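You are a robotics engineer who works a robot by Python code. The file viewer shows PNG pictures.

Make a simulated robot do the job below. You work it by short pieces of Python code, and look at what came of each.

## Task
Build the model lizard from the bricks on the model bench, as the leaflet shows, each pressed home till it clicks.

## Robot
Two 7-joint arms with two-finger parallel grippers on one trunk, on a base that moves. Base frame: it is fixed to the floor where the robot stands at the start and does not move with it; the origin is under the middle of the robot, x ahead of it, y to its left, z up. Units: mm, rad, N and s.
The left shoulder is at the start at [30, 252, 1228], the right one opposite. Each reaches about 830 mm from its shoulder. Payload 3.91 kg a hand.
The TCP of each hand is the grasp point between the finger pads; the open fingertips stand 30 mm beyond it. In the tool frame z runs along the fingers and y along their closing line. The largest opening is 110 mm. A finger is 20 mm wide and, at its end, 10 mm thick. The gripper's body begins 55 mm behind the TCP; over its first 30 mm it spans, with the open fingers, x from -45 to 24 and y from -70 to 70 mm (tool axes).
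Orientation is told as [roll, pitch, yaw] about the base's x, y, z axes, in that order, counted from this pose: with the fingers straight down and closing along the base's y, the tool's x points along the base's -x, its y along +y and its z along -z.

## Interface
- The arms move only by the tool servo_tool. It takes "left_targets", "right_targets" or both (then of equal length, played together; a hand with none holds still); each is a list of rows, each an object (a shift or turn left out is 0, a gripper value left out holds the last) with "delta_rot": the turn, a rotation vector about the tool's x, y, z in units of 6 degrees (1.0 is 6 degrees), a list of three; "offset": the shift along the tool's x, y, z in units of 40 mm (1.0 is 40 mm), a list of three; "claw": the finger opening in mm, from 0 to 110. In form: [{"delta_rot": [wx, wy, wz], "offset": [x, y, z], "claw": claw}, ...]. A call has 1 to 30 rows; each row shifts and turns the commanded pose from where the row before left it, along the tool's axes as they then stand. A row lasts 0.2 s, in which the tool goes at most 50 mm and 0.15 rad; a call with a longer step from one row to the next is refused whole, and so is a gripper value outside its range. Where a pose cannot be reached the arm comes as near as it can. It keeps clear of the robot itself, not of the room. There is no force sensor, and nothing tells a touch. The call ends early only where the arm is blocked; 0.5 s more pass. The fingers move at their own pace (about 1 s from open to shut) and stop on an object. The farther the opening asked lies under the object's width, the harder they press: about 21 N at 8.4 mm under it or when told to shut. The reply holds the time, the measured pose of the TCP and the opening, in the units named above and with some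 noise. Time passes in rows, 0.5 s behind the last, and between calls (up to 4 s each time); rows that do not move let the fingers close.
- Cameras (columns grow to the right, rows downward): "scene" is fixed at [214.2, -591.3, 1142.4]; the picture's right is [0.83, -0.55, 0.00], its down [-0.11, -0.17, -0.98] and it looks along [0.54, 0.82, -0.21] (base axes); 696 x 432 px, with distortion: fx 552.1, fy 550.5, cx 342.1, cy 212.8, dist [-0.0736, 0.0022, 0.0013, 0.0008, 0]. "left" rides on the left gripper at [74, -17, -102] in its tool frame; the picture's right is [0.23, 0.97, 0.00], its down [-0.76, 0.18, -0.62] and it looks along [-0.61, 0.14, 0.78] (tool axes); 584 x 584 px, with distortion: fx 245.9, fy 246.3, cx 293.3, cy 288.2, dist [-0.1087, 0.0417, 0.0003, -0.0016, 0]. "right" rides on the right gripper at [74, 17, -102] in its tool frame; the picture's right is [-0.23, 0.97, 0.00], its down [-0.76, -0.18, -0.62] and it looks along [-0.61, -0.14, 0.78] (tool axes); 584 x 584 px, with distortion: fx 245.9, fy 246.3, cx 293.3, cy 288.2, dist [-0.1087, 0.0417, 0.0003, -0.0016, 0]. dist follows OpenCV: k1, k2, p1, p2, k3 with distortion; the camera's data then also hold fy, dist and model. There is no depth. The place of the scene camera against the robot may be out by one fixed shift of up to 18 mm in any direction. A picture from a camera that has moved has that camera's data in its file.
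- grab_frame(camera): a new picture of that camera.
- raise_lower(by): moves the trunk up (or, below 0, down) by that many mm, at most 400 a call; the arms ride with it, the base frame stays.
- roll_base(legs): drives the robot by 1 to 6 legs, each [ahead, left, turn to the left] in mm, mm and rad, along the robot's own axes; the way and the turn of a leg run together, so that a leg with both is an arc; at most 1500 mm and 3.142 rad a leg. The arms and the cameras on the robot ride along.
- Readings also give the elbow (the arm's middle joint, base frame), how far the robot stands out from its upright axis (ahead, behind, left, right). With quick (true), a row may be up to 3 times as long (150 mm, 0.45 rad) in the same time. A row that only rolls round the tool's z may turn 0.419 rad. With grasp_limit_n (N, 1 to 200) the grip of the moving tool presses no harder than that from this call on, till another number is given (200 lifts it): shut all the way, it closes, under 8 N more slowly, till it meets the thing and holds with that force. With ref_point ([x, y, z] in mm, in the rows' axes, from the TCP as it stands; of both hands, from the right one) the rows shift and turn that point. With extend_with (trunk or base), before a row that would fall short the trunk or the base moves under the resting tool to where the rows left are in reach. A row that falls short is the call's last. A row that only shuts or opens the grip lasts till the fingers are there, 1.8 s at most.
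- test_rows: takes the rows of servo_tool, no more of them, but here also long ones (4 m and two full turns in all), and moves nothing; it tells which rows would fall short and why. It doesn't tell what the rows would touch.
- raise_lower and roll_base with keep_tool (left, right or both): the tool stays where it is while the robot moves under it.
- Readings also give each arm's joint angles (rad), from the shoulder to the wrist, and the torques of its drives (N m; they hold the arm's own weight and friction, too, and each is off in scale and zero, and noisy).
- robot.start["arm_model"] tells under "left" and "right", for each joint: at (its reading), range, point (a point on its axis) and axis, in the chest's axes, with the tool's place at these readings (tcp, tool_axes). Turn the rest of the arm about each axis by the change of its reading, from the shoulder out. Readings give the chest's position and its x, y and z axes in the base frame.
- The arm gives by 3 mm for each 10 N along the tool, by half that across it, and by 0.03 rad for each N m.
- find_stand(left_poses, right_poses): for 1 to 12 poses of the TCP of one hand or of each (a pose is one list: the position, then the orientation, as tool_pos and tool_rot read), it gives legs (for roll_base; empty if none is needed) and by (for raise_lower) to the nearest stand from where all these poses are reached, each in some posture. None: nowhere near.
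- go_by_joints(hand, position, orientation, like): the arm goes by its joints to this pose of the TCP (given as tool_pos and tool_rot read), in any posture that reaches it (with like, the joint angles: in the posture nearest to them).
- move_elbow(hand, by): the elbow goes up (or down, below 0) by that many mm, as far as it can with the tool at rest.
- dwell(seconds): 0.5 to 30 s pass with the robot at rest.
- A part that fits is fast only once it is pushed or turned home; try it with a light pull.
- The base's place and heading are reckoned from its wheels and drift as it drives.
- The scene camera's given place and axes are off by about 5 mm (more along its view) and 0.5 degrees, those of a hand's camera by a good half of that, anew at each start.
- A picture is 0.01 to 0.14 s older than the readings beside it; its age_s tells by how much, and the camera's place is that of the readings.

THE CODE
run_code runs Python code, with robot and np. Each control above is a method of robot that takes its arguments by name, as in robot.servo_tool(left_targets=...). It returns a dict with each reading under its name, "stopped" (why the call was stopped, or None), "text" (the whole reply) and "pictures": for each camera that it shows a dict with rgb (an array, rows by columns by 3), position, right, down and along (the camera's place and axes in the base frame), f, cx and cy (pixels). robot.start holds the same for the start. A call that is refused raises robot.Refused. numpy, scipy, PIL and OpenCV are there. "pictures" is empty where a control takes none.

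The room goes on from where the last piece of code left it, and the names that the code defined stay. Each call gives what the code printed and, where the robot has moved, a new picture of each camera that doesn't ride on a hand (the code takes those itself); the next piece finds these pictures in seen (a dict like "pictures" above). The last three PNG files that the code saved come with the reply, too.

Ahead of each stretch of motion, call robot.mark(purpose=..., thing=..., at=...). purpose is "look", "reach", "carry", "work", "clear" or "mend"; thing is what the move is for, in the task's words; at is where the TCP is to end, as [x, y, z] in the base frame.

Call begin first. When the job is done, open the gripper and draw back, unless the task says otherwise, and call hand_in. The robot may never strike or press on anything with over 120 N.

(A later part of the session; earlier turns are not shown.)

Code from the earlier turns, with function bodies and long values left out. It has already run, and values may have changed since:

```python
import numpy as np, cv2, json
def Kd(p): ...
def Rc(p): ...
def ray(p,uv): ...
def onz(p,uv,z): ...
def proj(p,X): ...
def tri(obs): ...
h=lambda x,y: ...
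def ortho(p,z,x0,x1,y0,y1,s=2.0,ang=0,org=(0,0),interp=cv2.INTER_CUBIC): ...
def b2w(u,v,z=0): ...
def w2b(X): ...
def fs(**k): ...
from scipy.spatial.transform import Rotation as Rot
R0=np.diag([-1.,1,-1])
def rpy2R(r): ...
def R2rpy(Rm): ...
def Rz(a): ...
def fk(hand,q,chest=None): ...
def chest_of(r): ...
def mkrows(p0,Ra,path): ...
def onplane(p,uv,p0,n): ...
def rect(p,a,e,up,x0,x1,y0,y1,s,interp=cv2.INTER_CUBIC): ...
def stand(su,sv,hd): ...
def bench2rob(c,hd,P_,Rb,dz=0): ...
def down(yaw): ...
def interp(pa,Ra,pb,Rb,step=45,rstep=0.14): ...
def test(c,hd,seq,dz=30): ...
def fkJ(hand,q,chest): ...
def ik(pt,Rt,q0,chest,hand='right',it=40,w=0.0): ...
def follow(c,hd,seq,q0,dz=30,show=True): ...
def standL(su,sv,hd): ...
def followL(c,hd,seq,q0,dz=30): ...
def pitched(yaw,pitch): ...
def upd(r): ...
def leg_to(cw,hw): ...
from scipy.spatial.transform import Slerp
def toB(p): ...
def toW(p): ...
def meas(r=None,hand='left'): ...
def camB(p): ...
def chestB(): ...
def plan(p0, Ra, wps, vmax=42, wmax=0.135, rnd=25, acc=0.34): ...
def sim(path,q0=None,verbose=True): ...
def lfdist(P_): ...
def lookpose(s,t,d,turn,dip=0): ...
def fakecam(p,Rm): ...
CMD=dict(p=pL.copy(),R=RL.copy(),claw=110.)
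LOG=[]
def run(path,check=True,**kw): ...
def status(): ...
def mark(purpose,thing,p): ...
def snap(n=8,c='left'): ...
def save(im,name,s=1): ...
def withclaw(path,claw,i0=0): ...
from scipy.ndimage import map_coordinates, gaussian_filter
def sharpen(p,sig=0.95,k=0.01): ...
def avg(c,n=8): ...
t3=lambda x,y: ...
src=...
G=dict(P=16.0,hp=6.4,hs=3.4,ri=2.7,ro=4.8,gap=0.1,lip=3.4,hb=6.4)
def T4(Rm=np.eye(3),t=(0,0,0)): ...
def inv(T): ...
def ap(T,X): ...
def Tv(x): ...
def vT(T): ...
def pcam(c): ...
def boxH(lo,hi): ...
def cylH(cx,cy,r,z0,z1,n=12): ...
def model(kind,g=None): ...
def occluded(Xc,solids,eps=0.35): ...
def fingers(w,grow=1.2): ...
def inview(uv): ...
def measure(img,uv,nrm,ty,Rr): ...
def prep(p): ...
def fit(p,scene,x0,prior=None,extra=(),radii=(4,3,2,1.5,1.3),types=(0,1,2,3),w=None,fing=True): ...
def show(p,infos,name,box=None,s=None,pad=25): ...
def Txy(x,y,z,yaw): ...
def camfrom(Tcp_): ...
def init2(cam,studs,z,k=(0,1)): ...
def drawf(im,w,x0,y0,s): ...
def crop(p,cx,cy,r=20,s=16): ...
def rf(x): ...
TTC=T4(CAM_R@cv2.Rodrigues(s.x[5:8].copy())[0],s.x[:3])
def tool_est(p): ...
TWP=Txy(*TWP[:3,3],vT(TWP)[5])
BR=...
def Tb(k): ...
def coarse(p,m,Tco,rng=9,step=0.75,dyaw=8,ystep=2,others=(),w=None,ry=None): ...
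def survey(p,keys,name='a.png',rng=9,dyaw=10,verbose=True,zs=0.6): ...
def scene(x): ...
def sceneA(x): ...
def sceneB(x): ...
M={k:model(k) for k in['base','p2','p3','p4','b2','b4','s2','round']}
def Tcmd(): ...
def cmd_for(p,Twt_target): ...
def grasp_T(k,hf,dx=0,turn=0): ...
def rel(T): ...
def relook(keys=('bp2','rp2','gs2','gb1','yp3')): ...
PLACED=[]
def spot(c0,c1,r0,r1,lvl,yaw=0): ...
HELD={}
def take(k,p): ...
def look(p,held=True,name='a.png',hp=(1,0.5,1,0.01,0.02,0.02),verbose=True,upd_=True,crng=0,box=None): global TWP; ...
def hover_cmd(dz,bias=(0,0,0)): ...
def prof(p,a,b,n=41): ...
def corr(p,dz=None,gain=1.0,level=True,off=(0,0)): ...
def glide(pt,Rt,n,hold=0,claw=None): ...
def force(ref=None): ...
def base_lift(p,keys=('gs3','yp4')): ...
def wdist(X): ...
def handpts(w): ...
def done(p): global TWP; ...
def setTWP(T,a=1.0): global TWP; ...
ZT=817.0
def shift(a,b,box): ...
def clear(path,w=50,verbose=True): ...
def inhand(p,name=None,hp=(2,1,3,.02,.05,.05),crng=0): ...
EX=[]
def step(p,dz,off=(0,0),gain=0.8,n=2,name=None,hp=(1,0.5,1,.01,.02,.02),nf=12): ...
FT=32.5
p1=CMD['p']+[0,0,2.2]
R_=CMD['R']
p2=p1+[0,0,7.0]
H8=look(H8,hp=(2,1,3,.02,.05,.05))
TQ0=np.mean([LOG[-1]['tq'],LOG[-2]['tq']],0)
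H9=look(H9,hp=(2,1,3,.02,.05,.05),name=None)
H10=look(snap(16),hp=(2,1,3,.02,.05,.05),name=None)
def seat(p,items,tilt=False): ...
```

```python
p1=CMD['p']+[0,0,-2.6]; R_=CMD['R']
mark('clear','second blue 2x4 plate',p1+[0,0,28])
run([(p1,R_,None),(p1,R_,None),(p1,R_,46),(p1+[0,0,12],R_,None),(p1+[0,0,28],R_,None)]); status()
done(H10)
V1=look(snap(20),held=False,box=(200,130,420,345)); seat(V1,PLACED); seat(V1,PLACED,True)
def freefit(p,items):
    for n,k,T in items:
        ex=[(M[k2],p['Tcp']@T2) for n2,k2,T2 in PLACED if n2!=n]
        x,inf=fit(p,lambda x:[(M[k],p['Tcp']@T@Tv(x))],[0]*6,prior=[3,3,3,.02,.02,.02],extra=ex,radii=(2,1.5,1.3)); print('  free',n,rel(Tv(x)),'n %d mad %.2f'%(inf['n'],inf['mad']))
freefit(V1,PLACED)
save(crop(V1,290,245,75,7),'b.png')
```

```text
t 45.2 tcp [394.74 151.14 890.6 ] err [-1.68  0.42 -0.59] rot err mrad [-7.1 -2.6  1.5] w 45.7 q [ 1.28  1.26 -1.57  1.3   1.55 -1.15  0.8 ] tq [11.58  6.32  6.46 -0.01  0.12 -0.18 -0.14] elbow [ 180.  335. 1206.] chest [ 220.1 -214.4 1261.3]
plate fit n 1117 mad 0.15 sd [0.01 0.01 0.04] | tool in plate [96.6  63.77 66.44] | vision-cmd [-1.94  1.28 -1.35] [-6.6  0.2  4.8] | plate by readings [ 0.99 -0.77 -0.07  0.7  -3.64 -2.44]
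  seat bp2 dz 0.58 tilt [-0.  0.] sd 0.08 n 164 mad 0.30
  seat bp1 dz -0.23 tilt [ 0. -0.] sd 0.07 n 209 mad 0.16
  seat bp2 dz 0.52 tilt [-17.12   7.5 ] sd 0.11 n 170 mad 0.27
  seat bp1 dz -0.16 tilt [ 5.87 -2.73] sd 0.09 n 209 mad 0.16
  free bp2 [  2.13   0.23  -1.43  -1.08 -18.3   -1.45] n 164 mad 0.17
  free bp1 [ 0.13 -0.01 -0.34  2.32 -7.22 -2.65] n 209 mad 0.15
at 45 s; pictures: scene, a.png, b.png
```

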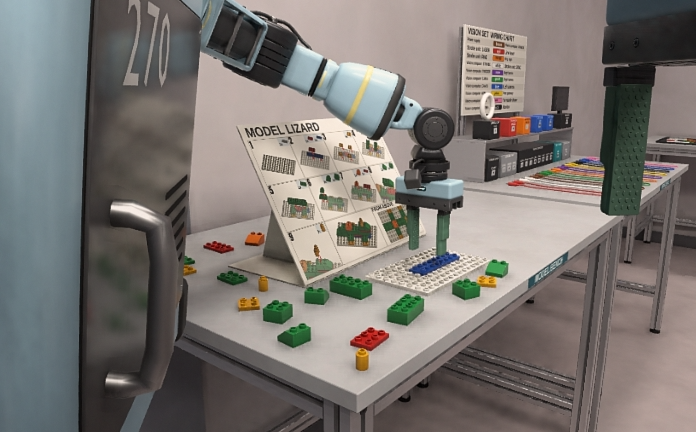

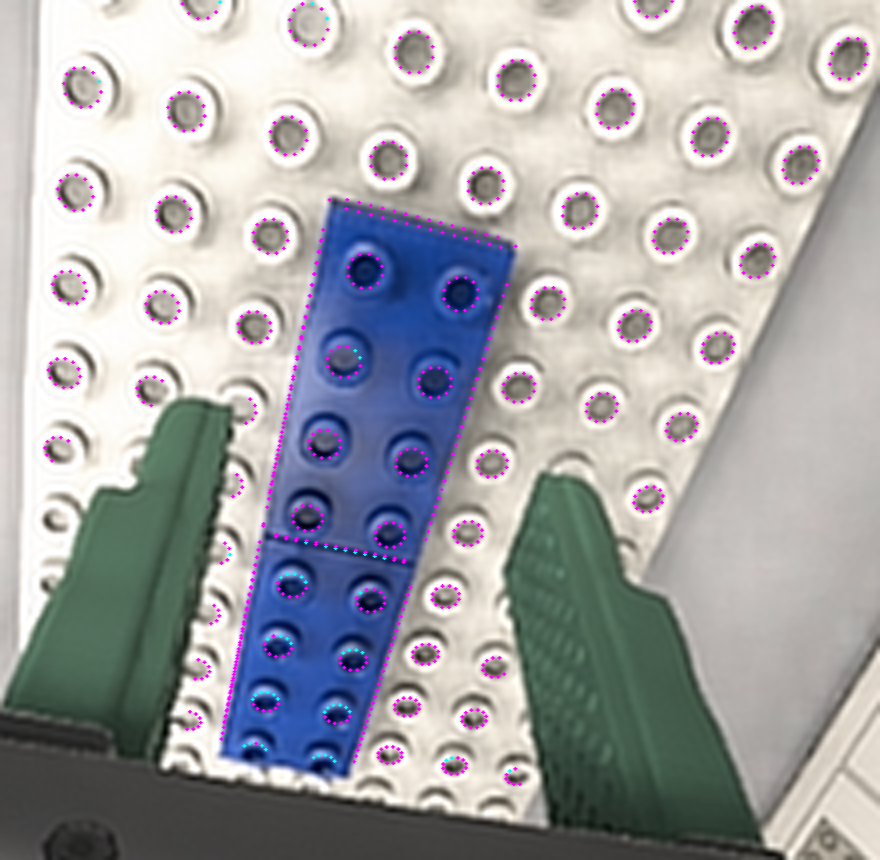

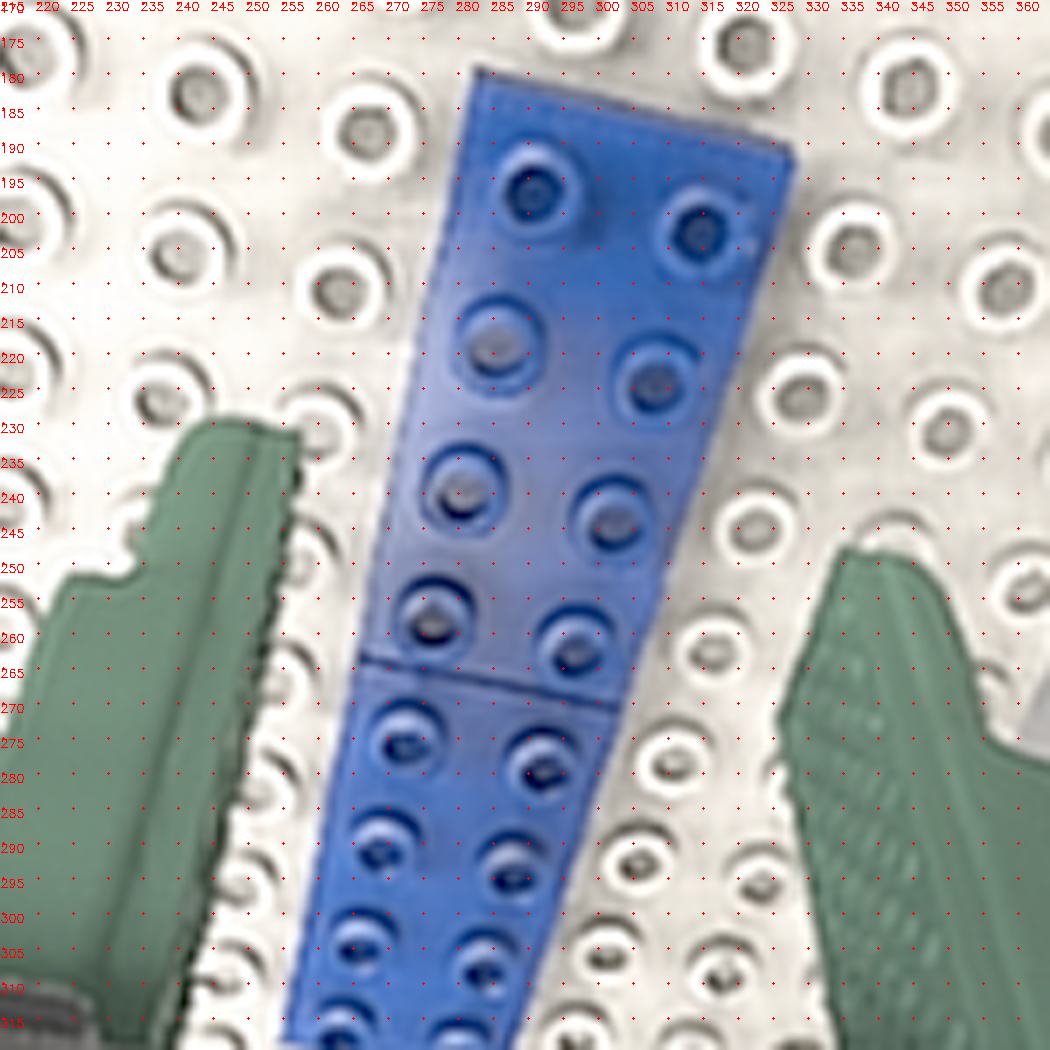

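```python
srcf=src[src.index('def fit('):src.index('def show(')]
srcf=srcf.replace("        rim=idx[ty[idx]==0]\n","""        zc=np.array([T[:3,2] for m,T in sc])[oi]; outw=np.cross(Tc,zc); tow=-(outw*Xc).sum(1)/np.linalg.norm(Xc,axis=1)
        idx=idx[~((ty[idx]==0)&(tow[idx]>NEAR))]
        rim=idx[ty[idx]==0]\n""")
exec(srcf)
for NEAR in (1,0.3,0.15):
    print('NEAR',NEAR)
    for nm,p,items in [('V1',V1,PLACED),('H10',H10,PLACED[1:])]:
        T0=p['Tcp']; x,inf=fit(p,lambda x:[(M['base'],T0@T4(t=[90,64,0])@Tv(x)@T4(t=[-90,-64,0]))],[0]*6,extra=[(M[k],T0@T) for n,k,T in PLACED],radii=(2,1.5,1.3))
        pp=dict(p); pp['Tcp']=T0@T4(t=[90,64,0])@Tv(x)@T4(t=[-90,-64,0]); print(nm,'base',rel(Tv(x)),inf['mad']); seat(pp,items); freefit(pp,items)
```

```text
NEAR 1
V1 base [ 0.   -0.01  0.02 -0.51  0.6  -0.15] 0.1278302205852222
  seat bp2 dz 0.59 tilt [-0.  0.] sd 0.08 n 164 mad 0.30
  seat bp1 dz -0.26 tilt [ 0. -0.] sd 0.07 n 209 mad 0.15
  free bp2 [  2.12   0.25  -1.41  -0.71 -18.74  -1.29] n 164 mad 0.17
  free bp1 [ 0.12  0.   -0.36  2.77 -7.76 -2.5 ] n 209 mad 0.15
H10 base [-0.01  0.    0.01 -0.26 -0.03  0.01] 0.11620224608771627
  seat bp1 dz -0.04 tilt [0. 0.] sd 0.06 n 141 mad 0.19
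  free bp1 [ 0.54  0.12 -0.91  6.76 -8.94 -2.35] n 140 mad 0.15
NEAR 0.3
V1 base [ 0.   -0.01 -0.03 -1.28  1.76 -0.16] 0.11160812973154507
  seat bp2 dz 0.18 tilt [-0.  0.] sd 0.09 n 133 mad 0.20
  seat bp1 dz -0.26 tilt [ 0. -0.] sd 0.08 n 189 mad 0.15
  free bp2 [ 1.52  0.31 -1.42 16.33 -8.58  0.25] n 133 mad 0.12
  free bp1 [ 0.1   0.   -0.34  1.86 -5.97 -2.06] n 189 mad 0.15
H10 base [-0.01  0.   -0.02  0.29  0.36  0.03] 0.11534763531874073
  seat bp1 dz -0.02 tilt [0. 0.] sd 0.07 n 119 mad 0.23
  free bp1 [ 0.54  0.14 -0.98  7.39 -6.92 -2.01] n 119 mad 0.18
NEAR 0.15
V1 base [-0.   -0.03 -0.04 -1.16  1.79 -0.27] 0.11089103537436476
  seat bp2 dz 0.18 tilt [-0.  0.] sd 0.09 n 126 mad 0.20
  seat bp1 dz -0.28 tilt [ 0. -0.] sd 0.08 n 175 mad 0.13
  free bp2 [ 1.39  0.32 -1.31 10.63 -7.82  0.13] n 126 mad 0.12
  free bp1 [ 0.1   0.03 -0.33  5.75 -9.31 -1.91] n 175 mad 0.15
H10 base [-0.01 -0.   -0.03  0.41  0.73  0.03] 0.11758912609746314
  seat bp1 dz -0.05 tilt [0. 0.] sd 0.08 n 110 mad 0.24
  free bp1 [ 0.56  0.17 -1.04  9.58 -7.96 -1.33] n 111 mad 0.16
at 45 s; pictures: none, as the robot has not moved
```

```python
NEAR=0.3
for k in M:
    if k!='base': M[k]['D']=(model(k,dict(G,gap=G['gap']-0.1,rr=G['rr']+0.1))['X']-M[k]['X'])/0.1
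def grown(m,dl): 
    q=dict(m); q['X']=m['X']+dl*m['D']; return q
def fingers(w,grow=1.2):
    Ti=inv(TTC); out=[]
    for s in(-1,1):
        for lo,hi in [([-10,w/2,-60],[10,w/2+10,30]),([-10,w/2,-60],[10,w/2+18,8])]:
            lo=np.array(lo,float);hi=np.array(hi,float)
            if s<0: lo[1],hi[1]=-hi[1],-lo[1]
            out.append(boxH(lo,hi)+(Ti,grow))
    return out
def grasp_T(k,hf,dx=0,turn=0): return Tb(k)@T4(Rz(np.radians(turn))@R0,[0,0,FT+hf])@T4(t=[dx,0,0])
BIAS=np.array([-2.0,0.9,-1.4])
def reach(k,hf,claw,via,turn=0,dx=0,thing='',top=22,minclear=25):
    T=grasp_T(k,hf,dx,turn); tp,tR=T[:3,3]-BIAS,T[:3,:3]
    wps=[(np.array(v[0],float),v[1] if len(v)>1 else tR) for v in via]+[(tp+[0,0,top],tR),(tp,tR)]
    path=withclaw(plan(CMD['p'],CMD['R'],wps,rnd=24),claw)
    if clear(path,claw)<minclear: raise RuntimeError('too near')
    mark('reach',thing,T[:3,3]-[0,0,hf]); run(path); status(); return snap(12)
setTWP(V1['TWP'],0.7)
A1=reach('rp2',15,46,[([150,76,890],)],thing='red 2x3 plate',top=14)
inf=survey(A1,['rp2','yr2','gs2'],rng=5,dyaw=4)
print('tool vs wanted',rel(inv(grasp_T('rp2',15))@A1['Twt']))
```

```text
rows 10 hand clear 97 arm clear 62 wall 291 ik err 0 margin 0.27 q [ 1.15  1.25 -1.69  2.23  1.   -1.19  1.97]
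t 47.7 tcp [109.1  64.9 864.2] err [-3.02  1.8  -1.7 ] rot err mrad [ 0.3 -3.   2.1] w 45.7 q [ 1.18  1.25 -1.74  2.24  0.99 -1.18  1.99] tq [ 7.5   4.34  4.98  3.91 -0.03 -0.16 -0.08] elbow [ 177.  336. 1188.] chest [ 220.1 -214.5 1261.3]
plane dz -1.24 tilt [ 4.89 -3.72] sd [0.14 1.4  1.42] mad 0.22
rp2 [109.96  64.82] yaw 6.1 n 160 mad 0.23 moved [-0.15  0.81]
yr2 [46.58 29.37] yaw 0.0 n 54 mad 0.32 moved [0.19 0.09]
gs2 [ 48.46 144.22] yaw -94.6 n 128 mad 0.17 moved [-0.77  0.74]
tool vs wanted [ 0.82 -0.08 -0.97  5.02  2.13  9.21]
at 48 s; pictures: scene, a.png
```

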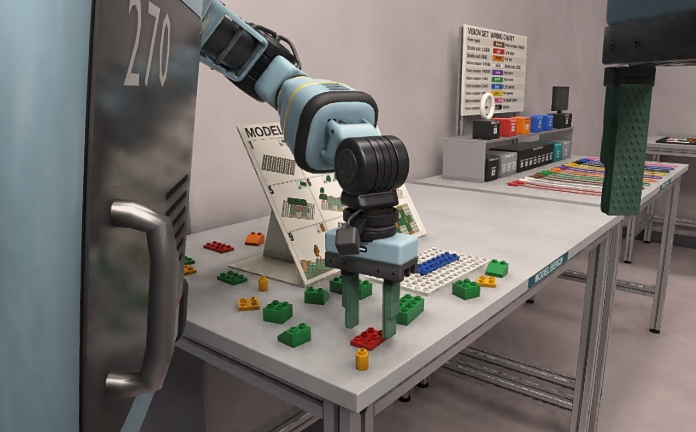

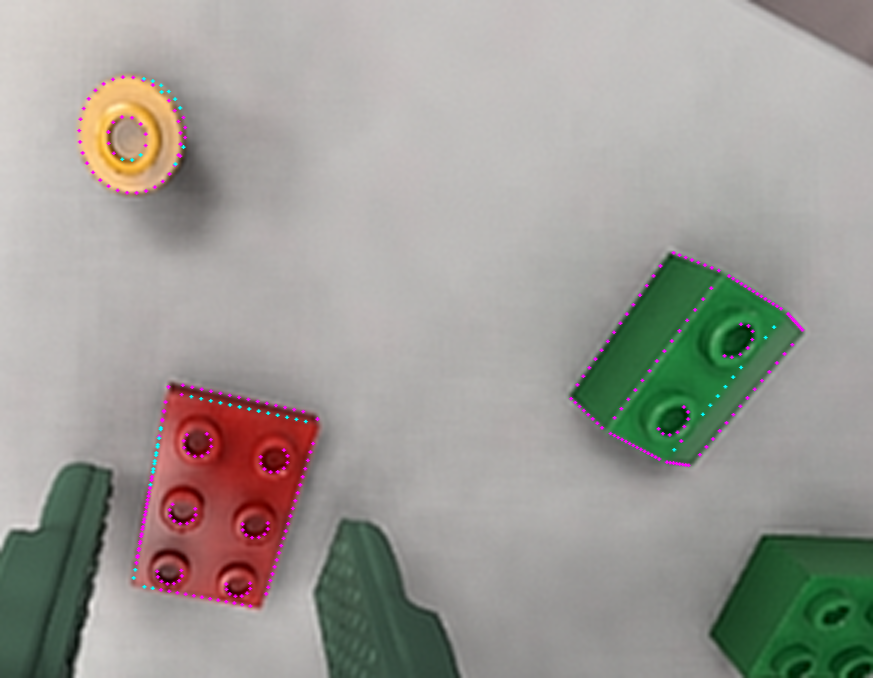

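```python
TTC=T4(t=[0,0,33])@Tv([0,0,0,0.0006,0.0034,0])@T4(t=[0,0,-33])@TTC
def survey(p,keys,name='a.png',rng=6,dyaw=6,verbose=True,zs=0.15):
    Twt=tool_est(p); Tcw0=inv(Twt@TTC); c0=np.r_[Twt[:2,3],ZT]; n=len(keys)
    def Tcw(x): return Tcw0@T4(t=c0)@Tv([0,0,x[0],x[1],x[2],0])@T4(t=-c0)
    def scene(x): return [(grown(M[BR[k][0]],x[3+3*n+i]),Tcw(x)@Txy(x[3+3*i],x[4+3*i],ZT,x[5+3*i])) for i,k in enumerate(keys)]
    old=np.r_[0,0,0,np.concatenate([BR[k][1:] for k in keys]),np.zeros(n)]; x0=old.copy()
    for i,k in enumerate(keys):
        T=inv(Tcw0)@coarse(p,M[BR[k][0]],Tcw0@Tb(k),rng=rng,dyaw=dyaw); x0[3+3*i:6+3*i]=T[0,3],T[1,3],np.arctan2(T[1,0],T[0,0])
    pr=[zs,0.0005,0.0005]+sum([[10,10,1e-4 if BR[k][0]=='round' else 1] for k in keys],[])+[0.06]*n
    x,inf=fit(p,scene,x0,prior=pr,radii=(2.5,2,1.5,1.3))
    if verbose: print('plane dz %.2f tilt'%x[0],x[1:3]*1e3,'mad %.2f'%inf['mad'])
    for i,k in enumerate(keys):
        m=(inf['oi']==i)&(inf['wt']>.2); BR[k][1:]=list(x[3+3*i:6+3*i])
        if verbose: print(' ',k,x[3+3*i:5+3*i],'yaw %.1f'%np.degrees(x[5+3*i]),'n',m.sum(),'mad %.2f'%(np.median(abs(inf['r'][m])) if m.any() else 9),'moved',x[3+3*i:5+3*i]-old[3+3*i:5+3*i])
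    if name: show(p,[inf],name)
    p['Twt']=inv(Tcw(x))@inv(TTC); p['Tcw']=Tcw(x)
    return inf
def fit_held(p,T0,hp,ex,starts=(0,),radii=(3,2.5,2,1.5,1.3)):
    m=M[HELD['kind']]; Cc=inv(TTC); best=None
    for dz in starts:
        y,inf2=fit(p,lambda y:[(grown(m,y[6]),Cc@T0@Tv(y))],[0,0,dz,0,0,0,-0.05],prior=list(hp)+[0.1],extra=ex,radii=radii); sc=(inf2['wt']*np.exp(-(inf2['r']/0.4)**2)).sum()
        if best is None or sc>best[0]*1.03: best=(sc,y,inf2)
    return T0@Tv(best[1]),best[2],best[1][6]
def look(p,held=True,name='a.png',hp=(1,0.5,0.5,0.005,0.01,0.02),verbose=True,starts=(0,),box=None,rng=3):
    Twt=tool_est(p); Tcp0=inv(Twt@TTC)@TWP; Cc=inv(TTC)
    oth=[(M[k],Tcp0@T) for n,k,T in PLACED]+([(M[HELD['kind']],Cc@HELD['T'])] if held else [])
    Tcp0=coarse(p,M['base'],Tcp0,rng=rng,step=0.75,dyaw=1,ystep=1,others=oth)
    c=T4(t=np.r_[ap(inv(Tcp0),[ap(Cc,[[30,0,30]])[0]])[0][:2],0]); Tc=lambda x:Tcp0@c@Tv(x[:6])@inv(c)
    fixed=lambda x:[(M['base'],Tc(x))]+[(grown(M[k],x[6]),Tc(x)@T) for n,k,T in PLACED]
    x,inf=fit(p,fixed,[0]*7,prior=[3,3,2,.01,.01,.02,.1],extra=oth[len(PLACED):],radii=(3,2,1.5,1.3)); infs=[inf]
    p['Tcp']=Tc(x); p['Twt']=TWP@inv(p['Tcp'])@Cc; p['Tpt']=inv(p['Tcp'])@Cc; p['inf']=inf; p['TWP']=Twt@inv(p['Tpt'])
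    if verbose: print('base n %d mad %.2f'%(inf['n'],inf['mad']),'| tool',p['Tpt'][:3,3],'| vis-cmd',p['Twt'][:3,3]-p['cmd'],'| base by readings',rel(inv(TWP)@p['TWP']))
    if held:
        p['Ttb'],inf2,gr=fit_held(p,HELD['T'],hp,[(M[k],p['Tcp']@T) for n,k,T in PLACED],starts); infs.append(inf2); p['Tpb']=p['Tpt']@p['Ttb']; p['e']=rel(inv(HELD['goal'])@p['Tpb'])
        if verbose: print('held n %d mad %.2f grow %.2f w %.1f'%(inf2['n'],inf2['mad'],gr,p['w']),'slip',rel(inv(HELD['T'])@p['Ttb']),'\n   BRICK vs GOAL',p['e'])
        HELD['T']=p['Ttb']
    if name: show(p,infs,name,box=box or (150,110,450,340),s=4)
    return p
def grip(k,A,hf,turn=0,dx=0,keys=None,claw=None):
    gp,gR=cmd_for(A,grasp_T(k,hf,dx,turn)); dz=CMD['p'][2]-gp[2]
    path=plan(CMD['p'],CMD['R'],[(gp+[0,0,dz*0.6],gR),(gp,gR)],vmax=14,rnd=4,acc=0.4)
    run(withclaw(path,claw)+[(gp,gR,claw),(gp,gR,0)]); status()
    A3=snap(12); survey(A3,keys or [k],rng=3,dyaw=2,name=None); take(k,A3)
    print('brick in tool',rel(T4(Rz(np.radians(turn))@R0)@HELD['T'])); return A3
def carry(goal,dz,via,thing,lift=38,top=20,w=31,minclear=25,back=(-22,0)):
    HELD['goal']=goal; hp_,hR=hover_cmd(dz,bias=-BIAS)
    wps=([(CMD['p']+[0,0,lift],CMD['R'])] if lift else [])+[(np.array(v[0],float),v[1] if len(v)>1 else hR) for v in via]+[(hp_+[back[0],back[1],top],hR),(hp_+[0,0,top*0.55],hR),(hp_,hR)]
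    path=plan(CMD['p'],CMD['R'],wps,rnd=22)
    if clear(path,w)<minclear: raise RuntimeError('too near')
    mark('carry',thing,hp_+BIAS-[0,0,dz]); run(path); status(); return look(snap(12),starts=(0,-2.2,-4.4))
inf=survey(A1,['rp2','yr2','gs2'],rng=2,dyaw=2,name=None)
A3=grip('rp2',A1,1.8,keys=['rp2','gs2'])
H1=carry(spot(6,8,3,4,1),8,[],'red 2x3 plate',top=22)
```

```text
plane dz -0.21 tilt [ 0.21 -0.24] mad 0.22
  rp2 [109.42  64.56] yaw 5.9 n 138 mad 0.22 moved [-0.55 -0.25]
  yr2 [46.43 29.37] yaw 0.0 n 53 mad 0.28 moved [-0.15 -0.01]
  gs2 [ 48.34 143.62] yaw -94.6 n 128 mad 0.19 moved [-0.12 -0.61]
t 49.2 tcp [111.07  64.17 851.1 ] err [-1.45  0.92 -1.65] rot err mrad [-3.1 -6.1 -0.5] w 31.3 q [ 1.15  1.23 -1.74  2.2   0.97 -1.15  2.  ] tq [ 8.07  5.32  4.92  3.63  0.01 -0.16 -0.14] elbow [ 175.  332. 1179.] chest [ 220.  -214.4 1261.3]
plane dz -0.18 tilt [ 0.28 -0.16] mad 0.19
  rp2 [110.39  64.63] yaw 5.6 n 105 mad 0.15 moved [0.98 0.07]
  gs2 [ 49.19 143.91] yaw -94.7 n 128 mad 0.24 moved [0.85 0.29]
brick in tool [ -0.71   0.22 -33.54   2.19   2.79  -6.24]
rows 11 hand clear 94 arm clear 65 wall 292 ik err 0 margin 0.25 q [ 1.29  1.16 -1.61  1.09  1.62 -1.12  0.68]
t 52.0 tcp [421.07 151.76 873.2 ] err [-0.2   1.81  0.46] rot err mrad [ 0.2 -0.2 -0.5] w 30.9 q [ 1.26  1.16 -1.57  1.09  1.61 -1.13  0.67] tq [12.18  7.01  5.81  0.2  -0.04 -0.16 -0.11] elbow [ 186.  305. 1193.] chest [ 219.4 -214.4 1261.9]
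base n 726 mad 0.14 | tool [123.53  66.11  49.35] | vis-cmd [0.95 3.09 0.01] | base by readings [-1.24 -0.89  0.5  -0.21 -1.43 -0.18]
held n 111 mad 0.24 grow 0.11 w 30.9 slip [-0.24 -0.17  0.19 -0.09  1.96  1.36] 
   BRICK vs GOAL [ 2.64  2.08  9.6  -0.23  2.77  1.17]
at 52 s; pictures: scene, a.png
```

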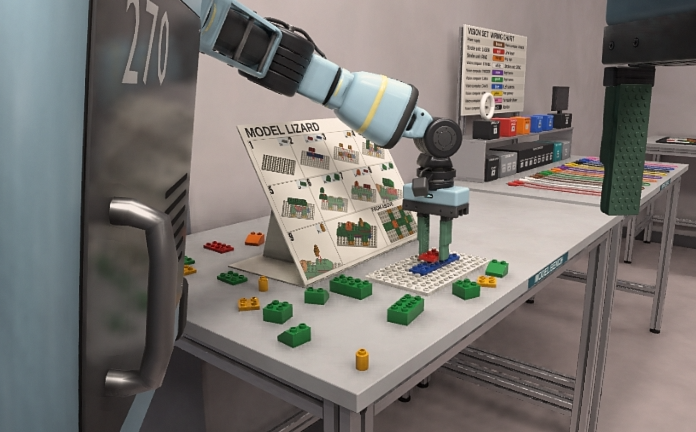

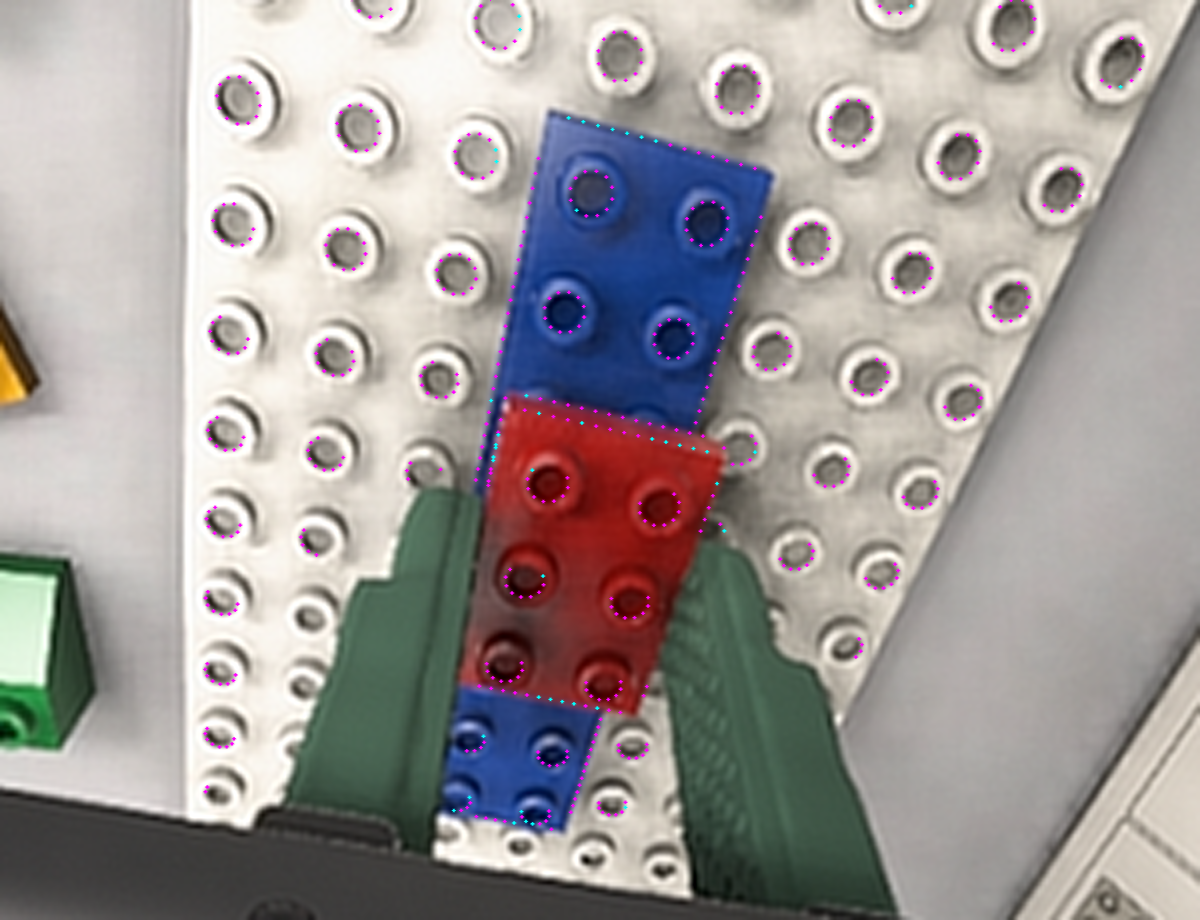

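```python
YC=np.array([[.299,.587,.114],[-.169,-.331,.5],[.5,-.419,-.081]])*np.array([1.732,0.7,0.7])[:,None]
def measure(img,uv,nrm,ty,Rr):
    s=np.arange(-Rr-1,Rr+1.01,0.25); tg=np.c_[-nrm[:,1],nrm[:,0]]; prof=0
    for k in(-0.6,0,0.6):
        Q=(uv+k*tg)[:,None,:]+s[None,:,None]*nrm[:,None,:]
        prof=prof+np.stack([map_coordinates(img[c],[Q[...,1],Q[...,0]],order=3,prefilter=False,mode='nearest') for c in range(3)],-1)/3
    prof=prof@YC.T
    gr=(prof[:,2:]-prof[:,:-2])/0.5; s=s[1:-1]
    mag=np.linalg.norm(gr,axis=2); mag=np.where((ty==0)[:,None],np.maximum(gr[...,0],0),mag)
    pk=np.zeros_like(mag,bool); pk[:,1:-1]=(mag[:,1:-1]>=mag[:,:-2])&(mag[:,1:-1]>mag[:,2:])
    sc=np.where(pk,mag*np.exp(-0.5*(s/(0.6*Rr))**2),0); i=np.clip(sc.argmax(1),1,len(s)-2); r=np.arange(len(i))
    a,b,c=mag[r,i-1],mag[r,i],mag[r,i+1]; off=s[i]+0.25*0.5*(a-c)/np.minimum(a-2*b+c,-1e-6)
    return off,np.where(sc[r,i]>0,b,0)
H1=look(H1,name=None)
def step(p,dz,off=(0,0),gain=0.8,n=2,name=None,nf=12,shrink=0.25):
    cp_,cR_=corr(p,dz=dz,off=off); dl=cp_-CMD['p']; dl[:2]=np.sign(dl[:2])*np.maximum(np.abs(dl[:2])-shrink,0.5*np.abs(dl[:2]))
    cR_=Slerp([0,1],Rot.from_matrix(np.array([CMD['R'],cR_])))(gain).as_matrix()
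    run(glide(CMD['p']+dl,cR_,n)); p2=look(snap(nf),name=name)
    act=TWP[:3,:3]@(p2['Tpt'][:3,3]-p['Tpt'][:3,3]); print('commanded',dl,'actual',act); EX.append((dl,act)); return p2
H2=step(H1,5.3,name='a.png')
```

```text
base n 726 mad 0.14 | tool [123.53  66.11  49.35] | vis-cmd [0.95 3.09 0.01] | base by readings [-1.24 -0.89  0.5  -0.18 -1.45 -0.18]
held n 105 mad 0.26 grow 0.14 w 30.9 slip [-0.26 -0.08  0.28 -0.63  5.75  1.25] 
   BRICK vs GOAL [ 2.38  2.    9.88 -0.9   8.53  2.42]
base n 712 mad 0.13 | tool [120.18  62.8   44.25] | vis-cmd [-0.34  1.6  -0.51] | base by readings [-0.06 -0.19  0.41  1.72 -2.12  1.11]
held n 101 mad 0.24 grow -0.11 w 30.9 slip [ 0.34  0.26 -0.49  2.48 -6.19 -4.26] 
   BRICK vs GOAL [-0.62 -1.06  4.29  1.26  1.94 -2.77]
commanded [-2.13 -1.75 -4.58] actual [-3.42 -3.24 -5.1 ]
at 53 s; pictures: scene, a.png
```

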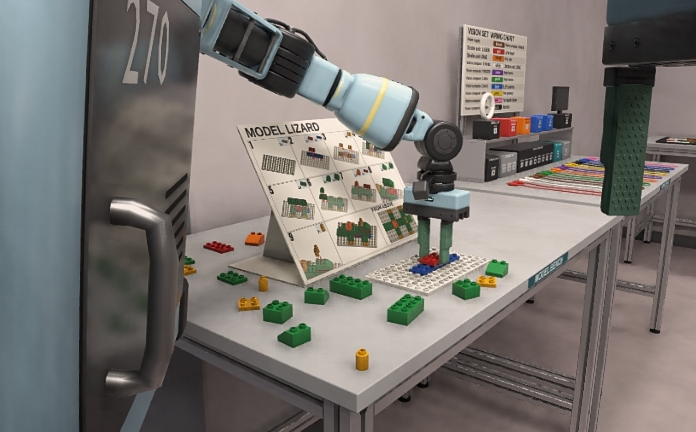

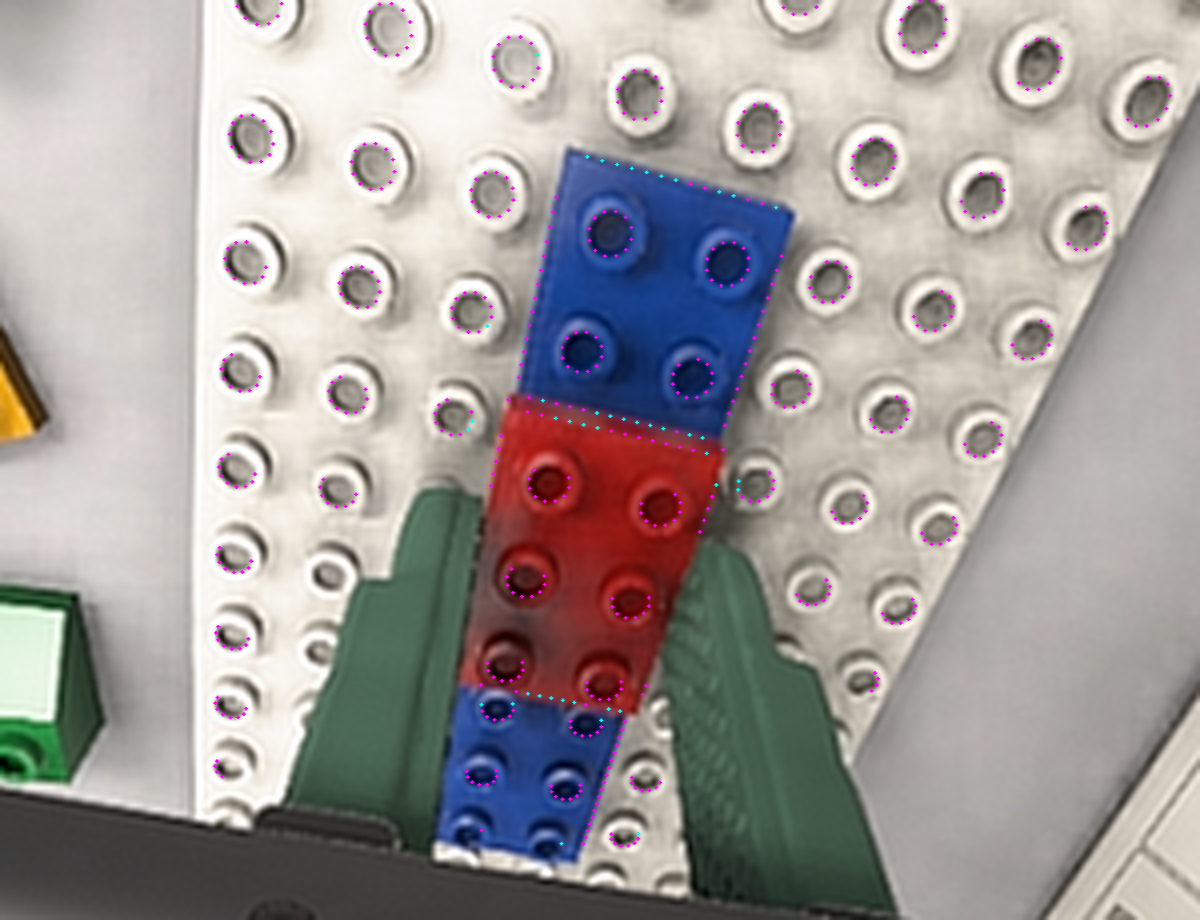

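```python
np.set_printoptions(precision=2,suppress=True,linewidth=200)
ch0=(np.array([0,0,0.]),np.eye(3)); chB=chestB()
prev=None
for i,l in enumerate(LOG):
    q=np.array(l['q']); p,Rm,pts,J=fkJ('left',q,chB)
    e=np.r_[p-l['cmd'],cv2.Rodrigues(Rm@l['cR'].T)[0].ravel()*1e3]
    dq=(q-prev['q'])*1e3 if prev else q*0
    print(i,'t%.1f'%l['t'],'dcmd',(l['cmd']-prev['cmd']).round(1) if prev else '','read-cmd',(l['p']-l['cmd']).round(1),'fk-cmd',e.round(1),'dq',dq.round().astype(int))
    prev=l
H2b=look(snap(12),name=None)
```

```text
0 t6.8 dcmd  read-cmd [-2.7  0.7  0.4] fk-cmd [-3.   0.8  1.1 -3.6  1.5 -1. ] dq [0 0 0 0 0 0 0]
1 t8.4 dcmd [101.1  17.   -8.8] read-cmd [-1.9  1.6 -1.3] fk-cmd [-1.4  0.9  0.5 -1.3 -0.8  1.5] dq [  -5 -130   37 -440  -51  168 -251]
2 t9.9 dcmd [99.8  9.2  4.2] read-cmd [-1.1  0.4 -0.3] fk-cmd [-1.6 -0.2  4.3 -2.8 -6.8 -0. ] dq [  57 -167  -21 -463  -33  251 -213]
3 t12.4 dcmd [ -95.9 -143.4  -89.3] read-cmd [-1.3  1.5 -0.8] fk-cmd [-2.   1.1 -1.4  4.9  1.3  2.7] dq [-192   42  264  101  888  295   10]
4 t14.6 dcmd [-287.5   -2.5  -28.7] read-cmd [-3.   1.6 -0.4] fk-cmd [-2.8  1.3 -0.5 -0.4 -4.4  1.3] dq [-284  293 -133 1086 -549  162  648]
5 t15.7 dcmd [  1.3   2.1 -25.6] read-cmd [-0.3  0.3 -0.1] fk-cmd [-1.5  0.4  1.  -1.3 -0.4 -1.3] dq [-35 -42 -19 -66 -30  47 -28]
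6 t17.8 dcmd [-1.4  0.9 -1.6] read-cmd [-1.5 -0.2  1. ] fk-cmd [-1.8  0.8  0.7  2.4  2.2 -1.7] dq [ -5  -2  -4   1 -11   0  11]
7 t20.7 dcmd [334.8  -0.8  15.7] read-cmd [-2.4  0.5  0.7] fk-cmd [-1.8 -0.6  5.5 -5.4 -7.8 -5.7] dq [  307  -450   178 -1438   641  -179  -898]
8 t21.4 dcmd [ 1.2 -0.9 -0. ] read-cmd [-1.3 -0.8 -0.1] fk-cmd [-1.  -0.4  4.6 -3.5 -3.8  0.8] dq [  2 -14   2 -26   0  -4   6]
9 t22.2 dcmd [-0.7  0.2 -4. ] read-cmd [-2.1 -0.3  4.5] fk-cmd [-0.5 -1.   6.9 -4.5 -2.5  2.3] dq [-4 -2  2 -2  0  4 -4]
10 t22.9 dcmd [-0.2  0.  -6. ] read-cmd [-0.7  1.   8.5] fk-cmd [ 0.6  0.  11.3 -7.6 -4.7  2. ] dq [ -5  -3   5 -10   2   5  -9]
11 t23.6 dcmd [ 0.  0. -5.] read-cmd [-0.2  0.3 10.9] fk-cmd [ 0.7 -1.  12.5 -4.6  2.4  0.8] dq [ -3 -18   2 -30   3  -4 -15]
12 t24.7 dcmd [ 0.   0.  12.3] read-cmd [ 0.1  1.2 -0.3] fk-cmd [ 0.6  1.5  4.1 -2.5 -5.7  3.2] dq [  1  20   1  33 -10   2  19]
13 t25.8 dcmd [0. 0. 0.] read-cmd [-1.1  1.5 -1. ] fk-cmd [ 0.1  1.4  3.2 -4.9 -4.9  2.4] dq [-3  0  2  0  2  2 -2]
14 t29.6 dcmd [-374.5  258.3   13.4] read-cmd [-3.   0.9 -2.2] fk-cmd [-3.8  1.3 -1.8  4.8  3.8 -0.8] dq [-454 1041 -567 1391 -620  871 -452]
15 t31.1 dcmd [ -0.7  -3.7 -23.8] read-cmd [-2.3  0.6 -1.7] fk-cmd [-2.6  1.6 -1.8  3.1  5.3 -2.3] dq [ 80 -68 -84 -47 -93  -7  72]
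16 t32.0 dcmd [ 0. -6. 36.] read-cmd [ 0.   0.1 -2. ] fk-cmd [-1.8  0.4 -1.7  0.6  2.9 -2.7] dq [-118   95  142   91  107   -5  -82]
17 t35.2 dcmd [ 313.1 -247.4  -15.1] read-cmd [-2.5 -0.7 -2.6] fk-cmd [-1.5 -0.6  0.9 -4.2 -4.9 -3. ] dq [ 577 -856  291 -962  609 -774  748]
18 t36.0 dcmd [ 0.7  0.4 -7.8] read-cmd [-1.9  0.9 -1.9] fk-cmd [-1.4 -0.3  1.3 -4.8  0.9  0.2] dq [-15 -12   0 -21   5  14  -8]
19 t36.8 dcmd [ 0.7 -0.2 -5.2] read-cmd [-1.5 -0.1  0.9] fk-cmd [-0.6 -0.4  3.1 -5.6 -2.7 -0.8] dq [-7 -5  0 -7 -5 14 -2]
20 t37.5 dcmd [-0.4 -0.5 -0.7] read-cmd [-1.1  0.5  1.6] fk-cmd [ 0.4 -0.8  4.1 -7.6 -2.1 -2.7] dq [ 0 -2  2 -3  2 -1 -4]
21 t38.3 dcmd [0.  0.  4.2] read-cmd [-1.5  2.  -1.6] fk-cmd [-0.7 -0.2  1.7 -7.2 -3.5 -2.1] dq [ 1  7  2 12 -5 -2  7]
22 t38.9 dcmd [-0.4 -0.7 -0.1] read-cmd [-1.8  1.3 -0.1] fk-cmd [-1.1  0.4  2.  -7.3 -3.6  2.8] dq [ 0  2  0  5 -2  0  7]
23 t39.7 dcmd [ 0.4  0.4 -3.7] read-cmd [-1.7  0.5  1.8] fk-cmd [-0.5  1.1  3.4 -5.6 -2.5  2.4] dq [ -5  -5   1 -12   3   2  -8]
24 t40.4 dcmd [0.  0.  2.2] read-cmd [-1.9  0.5 -0.4] fk-cmd [-1.   0.3  2.1 -6.  -2.1  0.3] dq [ 2  1  0  4 -1 -2  1]
25 t41.4 dcmd [0. 0. 7.] read-cmd [-2.9  1.5 -1.4] fk-cmd [-0.4  0.9  2.2 -7.6 -5.4  1.3] dq [  9  13   7  17  -6 -12   6]
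26 t42.5 dcmd [  0.    0.  -15.5] read-cmd [-2.3  1.6  9. ] fk-cmd [ 0.1  0.5 10.9 -9.4 -3.4  2.6] dq [-16 -13   4 -21   6  12  -9]
27 t43.6 dcmd [ 0.   0.  12.8] read-cmd [-2.6  0.6 -0.5] fk-cmd [-1.9 -0.6  2.4 -7.9 -3.1 -1.4] dq [  5   9   5  21  -9 -11  10]
28 t45.2 dcmd [ 0.   0.  25.4] read-cmd [-1.7  0.4 -0.6] fk-cmd [-1.9 -0.9  1.4 -8.5 -4.   1.7] dq [ 33  35  24  51 -14 -55  20]
29 t47.7 dcmd [-284.3  -87.6  -25.3] read-cmd [-3.   1.8 -1.7] fk-cmd [-2.3  1.   1.1 -3.3 -4.7 -1.3] dq [-103  -12 -169  942 -557  -32 1190]
30 t49.2 dcmd [  0.4   0.1 -13.1] read-cmd [-1.5  0.9 -1.7] fk-cmd [-1.5  0.7  0.3 -5.1 -5.8  0.5] dq [-28 -18  -5 -35 -23  28   7]
31 t52.0 dcmd [308.8  86.7  20. ] read-cmd [-0.2  1.8  0.5] fk-cmd [ 0.3  2.6  1.3  0.3  0.9 -1.4] dq [  116   -66   166 -1118   639    19 -1328]
32 t52.7 dcmd [-2.1 -1.8 -4.6] read-cmd [0.4 1.3 0.3] fk-cmd [-0.7  1.9  0.9  0.4 -2.1  0.4] dq [-9 -3 -2 10 -7 12 15]
base n 712 mad 0.14 | tool [120.18  62.8   44.25] | vis-cmd [-0.33  1.6  -0.5 ] | base by readings [-0.06 -0.19  0.4   1.7  -2.2   1.08]
held n 101 mad 0.21 grow -0.10 w 30.9 slip [ 0.34  0.08 -0.45  2.22 -5.55 -0.15] 
   BRICK vs GOAL [-0.28 -0.98  3.84  3.49 -3.53 -2.9 ]
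at 53 s; pictures: none, as the robot has not moved
```

```python
def take(k,p): HELD.clear(); HELD.update(k=k,kind=BR[k][0],T=inv(p['Twt'])@Tb(k)); HELD['T0']=HELD['T'].copy()
HELD['T0']=inv(A3['Twt'])@Tb('rp2')
_look=look
def look(p,held=True,anchor=True,hp=None,**k):
    if held and anchor: HELD['T']=HELD['T0'].copy()
    return _look(p,held=held,hp=hp or ((0.6,0.3,0.1,0.003,0.005,0.01) if anchor else (2,1,3,.01,.03,.03)),**k)
H2=look(H2b,name=None)
def contact(p,lat,load=2.2,yawgain=0.7,name=None):
    cp_,cR_=corr(p); cR_=Slerp([0,1],Rot.from_matrix(np.array([CMD['R'],cR_])))(yawgain).as_matrix()
    z=p['e'][2]; p1=CMD['p']+np.r_[lat,min(0,5.0-z)]; p2=CMD['p']+np.r_[lat,3.0-z-load]
    run([(p1,cR_,None),((p1+p2)/2,cR_,None),(p2,cR_,None)]); status(); return look(snap(12),name=name)
mark('work','red 2x3 plate',CMD['p']+BIAS-[0,0,4])
H3=contact(H2,[0.6,0.8])
```

```text
base n 712 mad 0.14 | tool [120.18  62.8   44.25] | vis-cmd [-0.33  1.6  -0.5 ] | base by readings [-0.06 -0.19  0.4   1.7  -2.2   1.08]
held n 101 mad 0.25 grow -0.11 w 30.9 slip [-0.12  0.02 -0.03  1.   -0.69 -2.1 ] 
   BRICK vs GOAL [-0.58 -1.06  4.28  0.54 -0.18 -3.19]
t 53.5 tcp [419.49 149.43 868.2 ] err [-0.25  0.44  3.52] rot err mrad [-0.1 -5.1  0.2] w 30.9 q [ 1.25  1.16 -1.57  1.09  1.6  -1.12  0.68] tq [ 7.07  4.99  2.83  0.28  0.33 -0.12 -0.24] elbow [ 186.  305. 1190.] chest [ 219.1 -215.4 1261.5]
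base n 706 mad 0.13 | tool [120.07  62.65  43.94] | vis-cmd [-1.05  0.66  2.66] | base by readings [ 0.68 -0.22  0.41  0.38  0.41 -0.61]
held n 101 mad 0.26 grow -0.12 w 30.9 slip [-0.11  0.   -0.03  1.08 -1.36 -1.67] 
   BRICK vs GOAL [-0.54 -1.15  3.96  2.7  -5.09 -0.34]
at 54 s; pictures: scene
```

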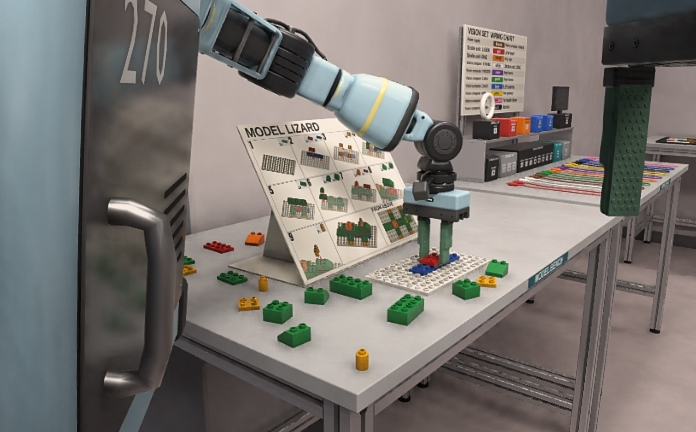

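```python
p0_=CMD['p'].copy(); R_=CMD['R']
run([(p0_+[0,0,2.0],R_,None),(p0_+[0.12,0.45,2.0],R_,None),(p0_+[0.25,0.9,2.0],R_,None),(p0_+[0.25,0.9,1.2],R_,None)]); status()
H4=look(snap(12),name=None)
```

```text
t 54.4 tcp [419.52 149.53 868.2 ] err [-0.47 -0.37  2.32] rot err mrad [-2.1 -2.1 -2.8] w 30.9 q [ 1.25  1.16 -1.57  1.09  1.6  -1.12  0.68] tq [ 8.86  6.61  3.88 -0.7  -0.1  -0.1  -0.17] elbow [ 186.  305. 1187.] chest [ 219.6 -215.5 1261.4]
base n 708 mad 0.14 | tool [120.22  62.75  43.93] | vis-cmd [-1.15 -0.15  1.45] | base by readings [-0.24  0.27  1.11  0.22 -0.11 -0.6 ]
held n 101 mad 0.26 grow -0.10 w 30.9 slip [-0.12  0.01 -0.03  1.18 -1.08 -1.54] 
   BRICK vs GOAL [-0.49 -1.1   3.95  1.09 -2.13 -1.85]
at 54 s; pictures: scene
```

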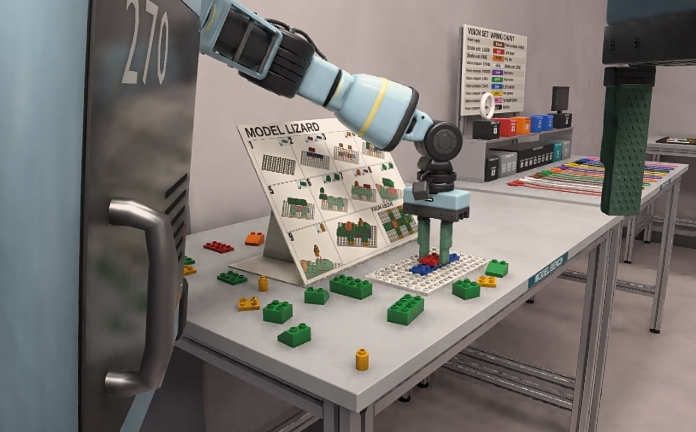

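```python
def base_vs(p,keys=('yp4','gs3','gb2')):
    Tcw=p['Tcp']@inv(TWP); out=[]
    for k in keys:
        if k not in BR: continue
        try:
            T=coarse(p,M[BR[k][0]],Tcw@Tb(k),rng=3,step=.5,dyaw=2)
            x,inf=fit(p,lambda x:[(M[BR[k][0]],T@Txy(x[0],x[1],0,x[2]))],[0]*3,radii=(2,1.5,1.3))
            if inf['n']>50: out.append((k,(inv(p['Tcp'])@T@Txy(x[0],x[1],0,x[2]))[:2,3].round(2)))
        except Exception as e: pass
    return out
for nm,p in [('H1',H1),('H2',H2),('H3',H3),('H4',H4)]: print(nm,base_vs(p,('yp4','gs3')))
```

```text
H1 [('yp4', array([114.63, -46.29])), ('gs3', array([173.28, -37.16]))]
H2 [('yp4', array([114.69, -46.34])), ('gs3', array([173.42, -37.2 ]))]
H3 [('yp4', array([114.68, -46.31])), ('gs3', array([173.38, -37.16]))]
H4 [('yp4', array([114.82, -46.33])), ('gs3', array([173.55, -37.2 ]))]
at 54 s; pictures: none, as the robot has not moved
```

```python
p0_=CMD['p'].copy(); R_=CMD['R']
run([(p0_+[0.15,0.35,0.9],R_,None),(p0_+[0.3,0.7,0.9],R_,None),(p0_+[0.4,1.0,0.9],R_,None)]); status()
H5=look(snap(12),name=None); print(base_vs(H5,('yp4','gs3')))
```

```text
t 55.2 tcp [419.06 150.73 868.2 ] err [-1.33 -0.17  1.42] rot err mrad [-4.1 -0.  -2.8] w 30.9 q [ 1.25  1.16 -1.57  1.09  1.61 -1.12  0.67] tq [ 9.64  6.62  3.63 -0.98 -0.34 -0.15 -0.18] elbow [ 187.  305. 1190.] chest [ 219.5 -215.6 1261.4]
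base n 713 mad 0.13 | tool [120.33  63.18  43.93] | vis-cmd [-1.43 -0.72  0.55] | base by readings [ 0.19  0.55  1.18  1.18  0.3  -0.98]
held n 101 mad 0.26 grow -0.10 w 30.9 slip [-0.08  0.   -0.03  1.07 -1.02 -3.17] 
   BRICK vs GOAL [-0.36 -0.76  3.95 -1.4  -1.43 -3.82]
[('yp4', array([114.62, -46.86])), ('gs3', array([173.33, -37.7 ]))]
at 55 s; pictures: scene
```

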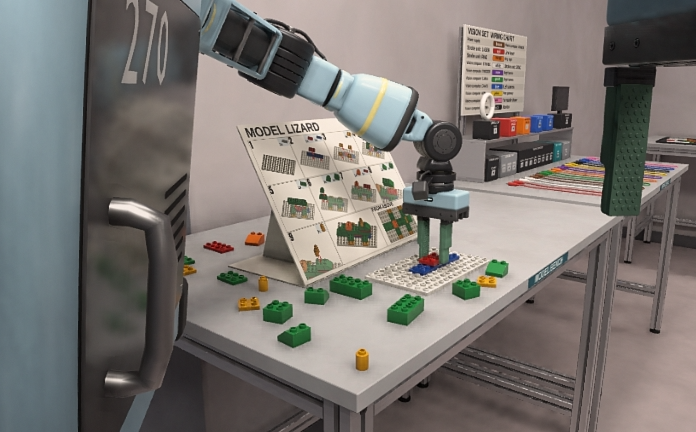

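```python
p0_=CMD['p'].copy(); R_=CMD['R']
run([(p0_+[-0.6,-1.2,1.9],R_,None),(p0_+[-0.6,-1.2,1.9],R_,None)]); status()
H6=look(snap(12),name=None); print(base_vs(H6,('yp4','gs3')))
```

```text
t 55.6 tcp [419.06 150.73 868.2 ] err [-0.73  1.03 -0.48] rot err mrad [-2.1 -0.1 -2.8] w 30.9 q [ 1.25  1.16 -1.57  1.09  1.6  -1.12  0.68] tq [11.1   6.47  5.18 -0.22  0.09 -0.01 -0.19] elbow [ 188.  307. 1191.] chest [ 219.7 -213.8 1259.9]
base n 713 mad 0.13 | tool [120.33  63.09  43.89] | vis-cmd [-0.83  0.39 -1.39] | base by readings [-0.18  0.99  1.03  0.66  0.73 -0.62]
held n 102 mad 0.27 grow -0.09 w 30.9 slip [-0.1   0.01 -0.03  1.18 -1.94 -2.63] 
   BRICK vs GOAL [-0.37 -0.73  3.92  1.87 -2.65 -3.1 ]
[('yp4', array([114.47, -46.98])), ('gs3', array([173.17, -37.87]))]
at 56 s; pictures: scene
```

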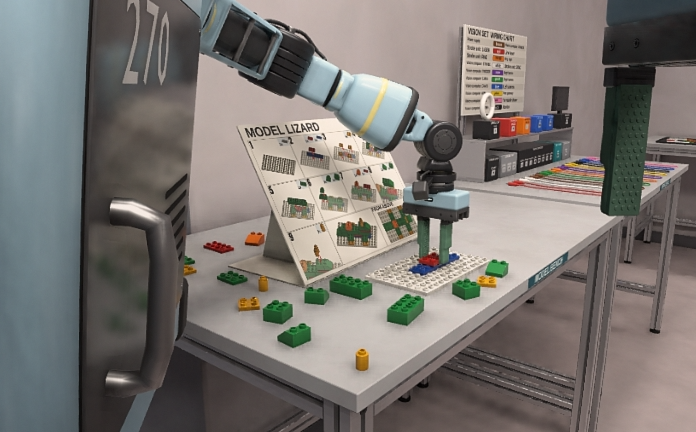

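```python
p0_=CMD['p'].copy()+[0.15,0.2,0]; R_=CMD['R']
run([(p0_+[0,0,4.5],R_,None),(p0_+[0,0,4.5],R_,None),(p0_+[0,0,2.0],R_,None),(p0_+[0,0,-1],R_,None),(p0_+[0,0,-3.8],R_,None)]); status()
H7=look(snap(12),name=None); print(base_vs(H7,('yp4','gs3')))
```

```text
t 56.9 tcp [419.57 150.35 868.3 ] err [-0.37  0.45  3.42] rot err mrad [-2.1 -3.1 -0.8] w 30.9 q [ 1.25  1.15 -1.57  1.08  1.6  -1.12  0.67] tq [ 8.37  4.27  3.6  -0.08  0.12  0.18 -0.15] elbow [ 186.  303. 1188.] chest [ 218.8 -215.3 1261.6]
base n 707 mad 0.13 | tool [121.29  63.05  43.91] | vis-cmd [-0.02  0.13  2.43] | base by readings [-0.53  0.82  0.82  0.99 -1.1  -0.43]
held n 99 mad 0.23 grow -0.12 w 30.9 slip [-0.08 -0.01 -0.03  0.74 -2.42 -3.28] 
   BRICK vs GOAL [ 0.6  -0.82  3.94  0.7  -2.99 -2.3 ]
[('yp4', array([114.89, -47.01])), ('gs3', array([173.58, -37.88]))]
at 57 s; pictures: scene
```

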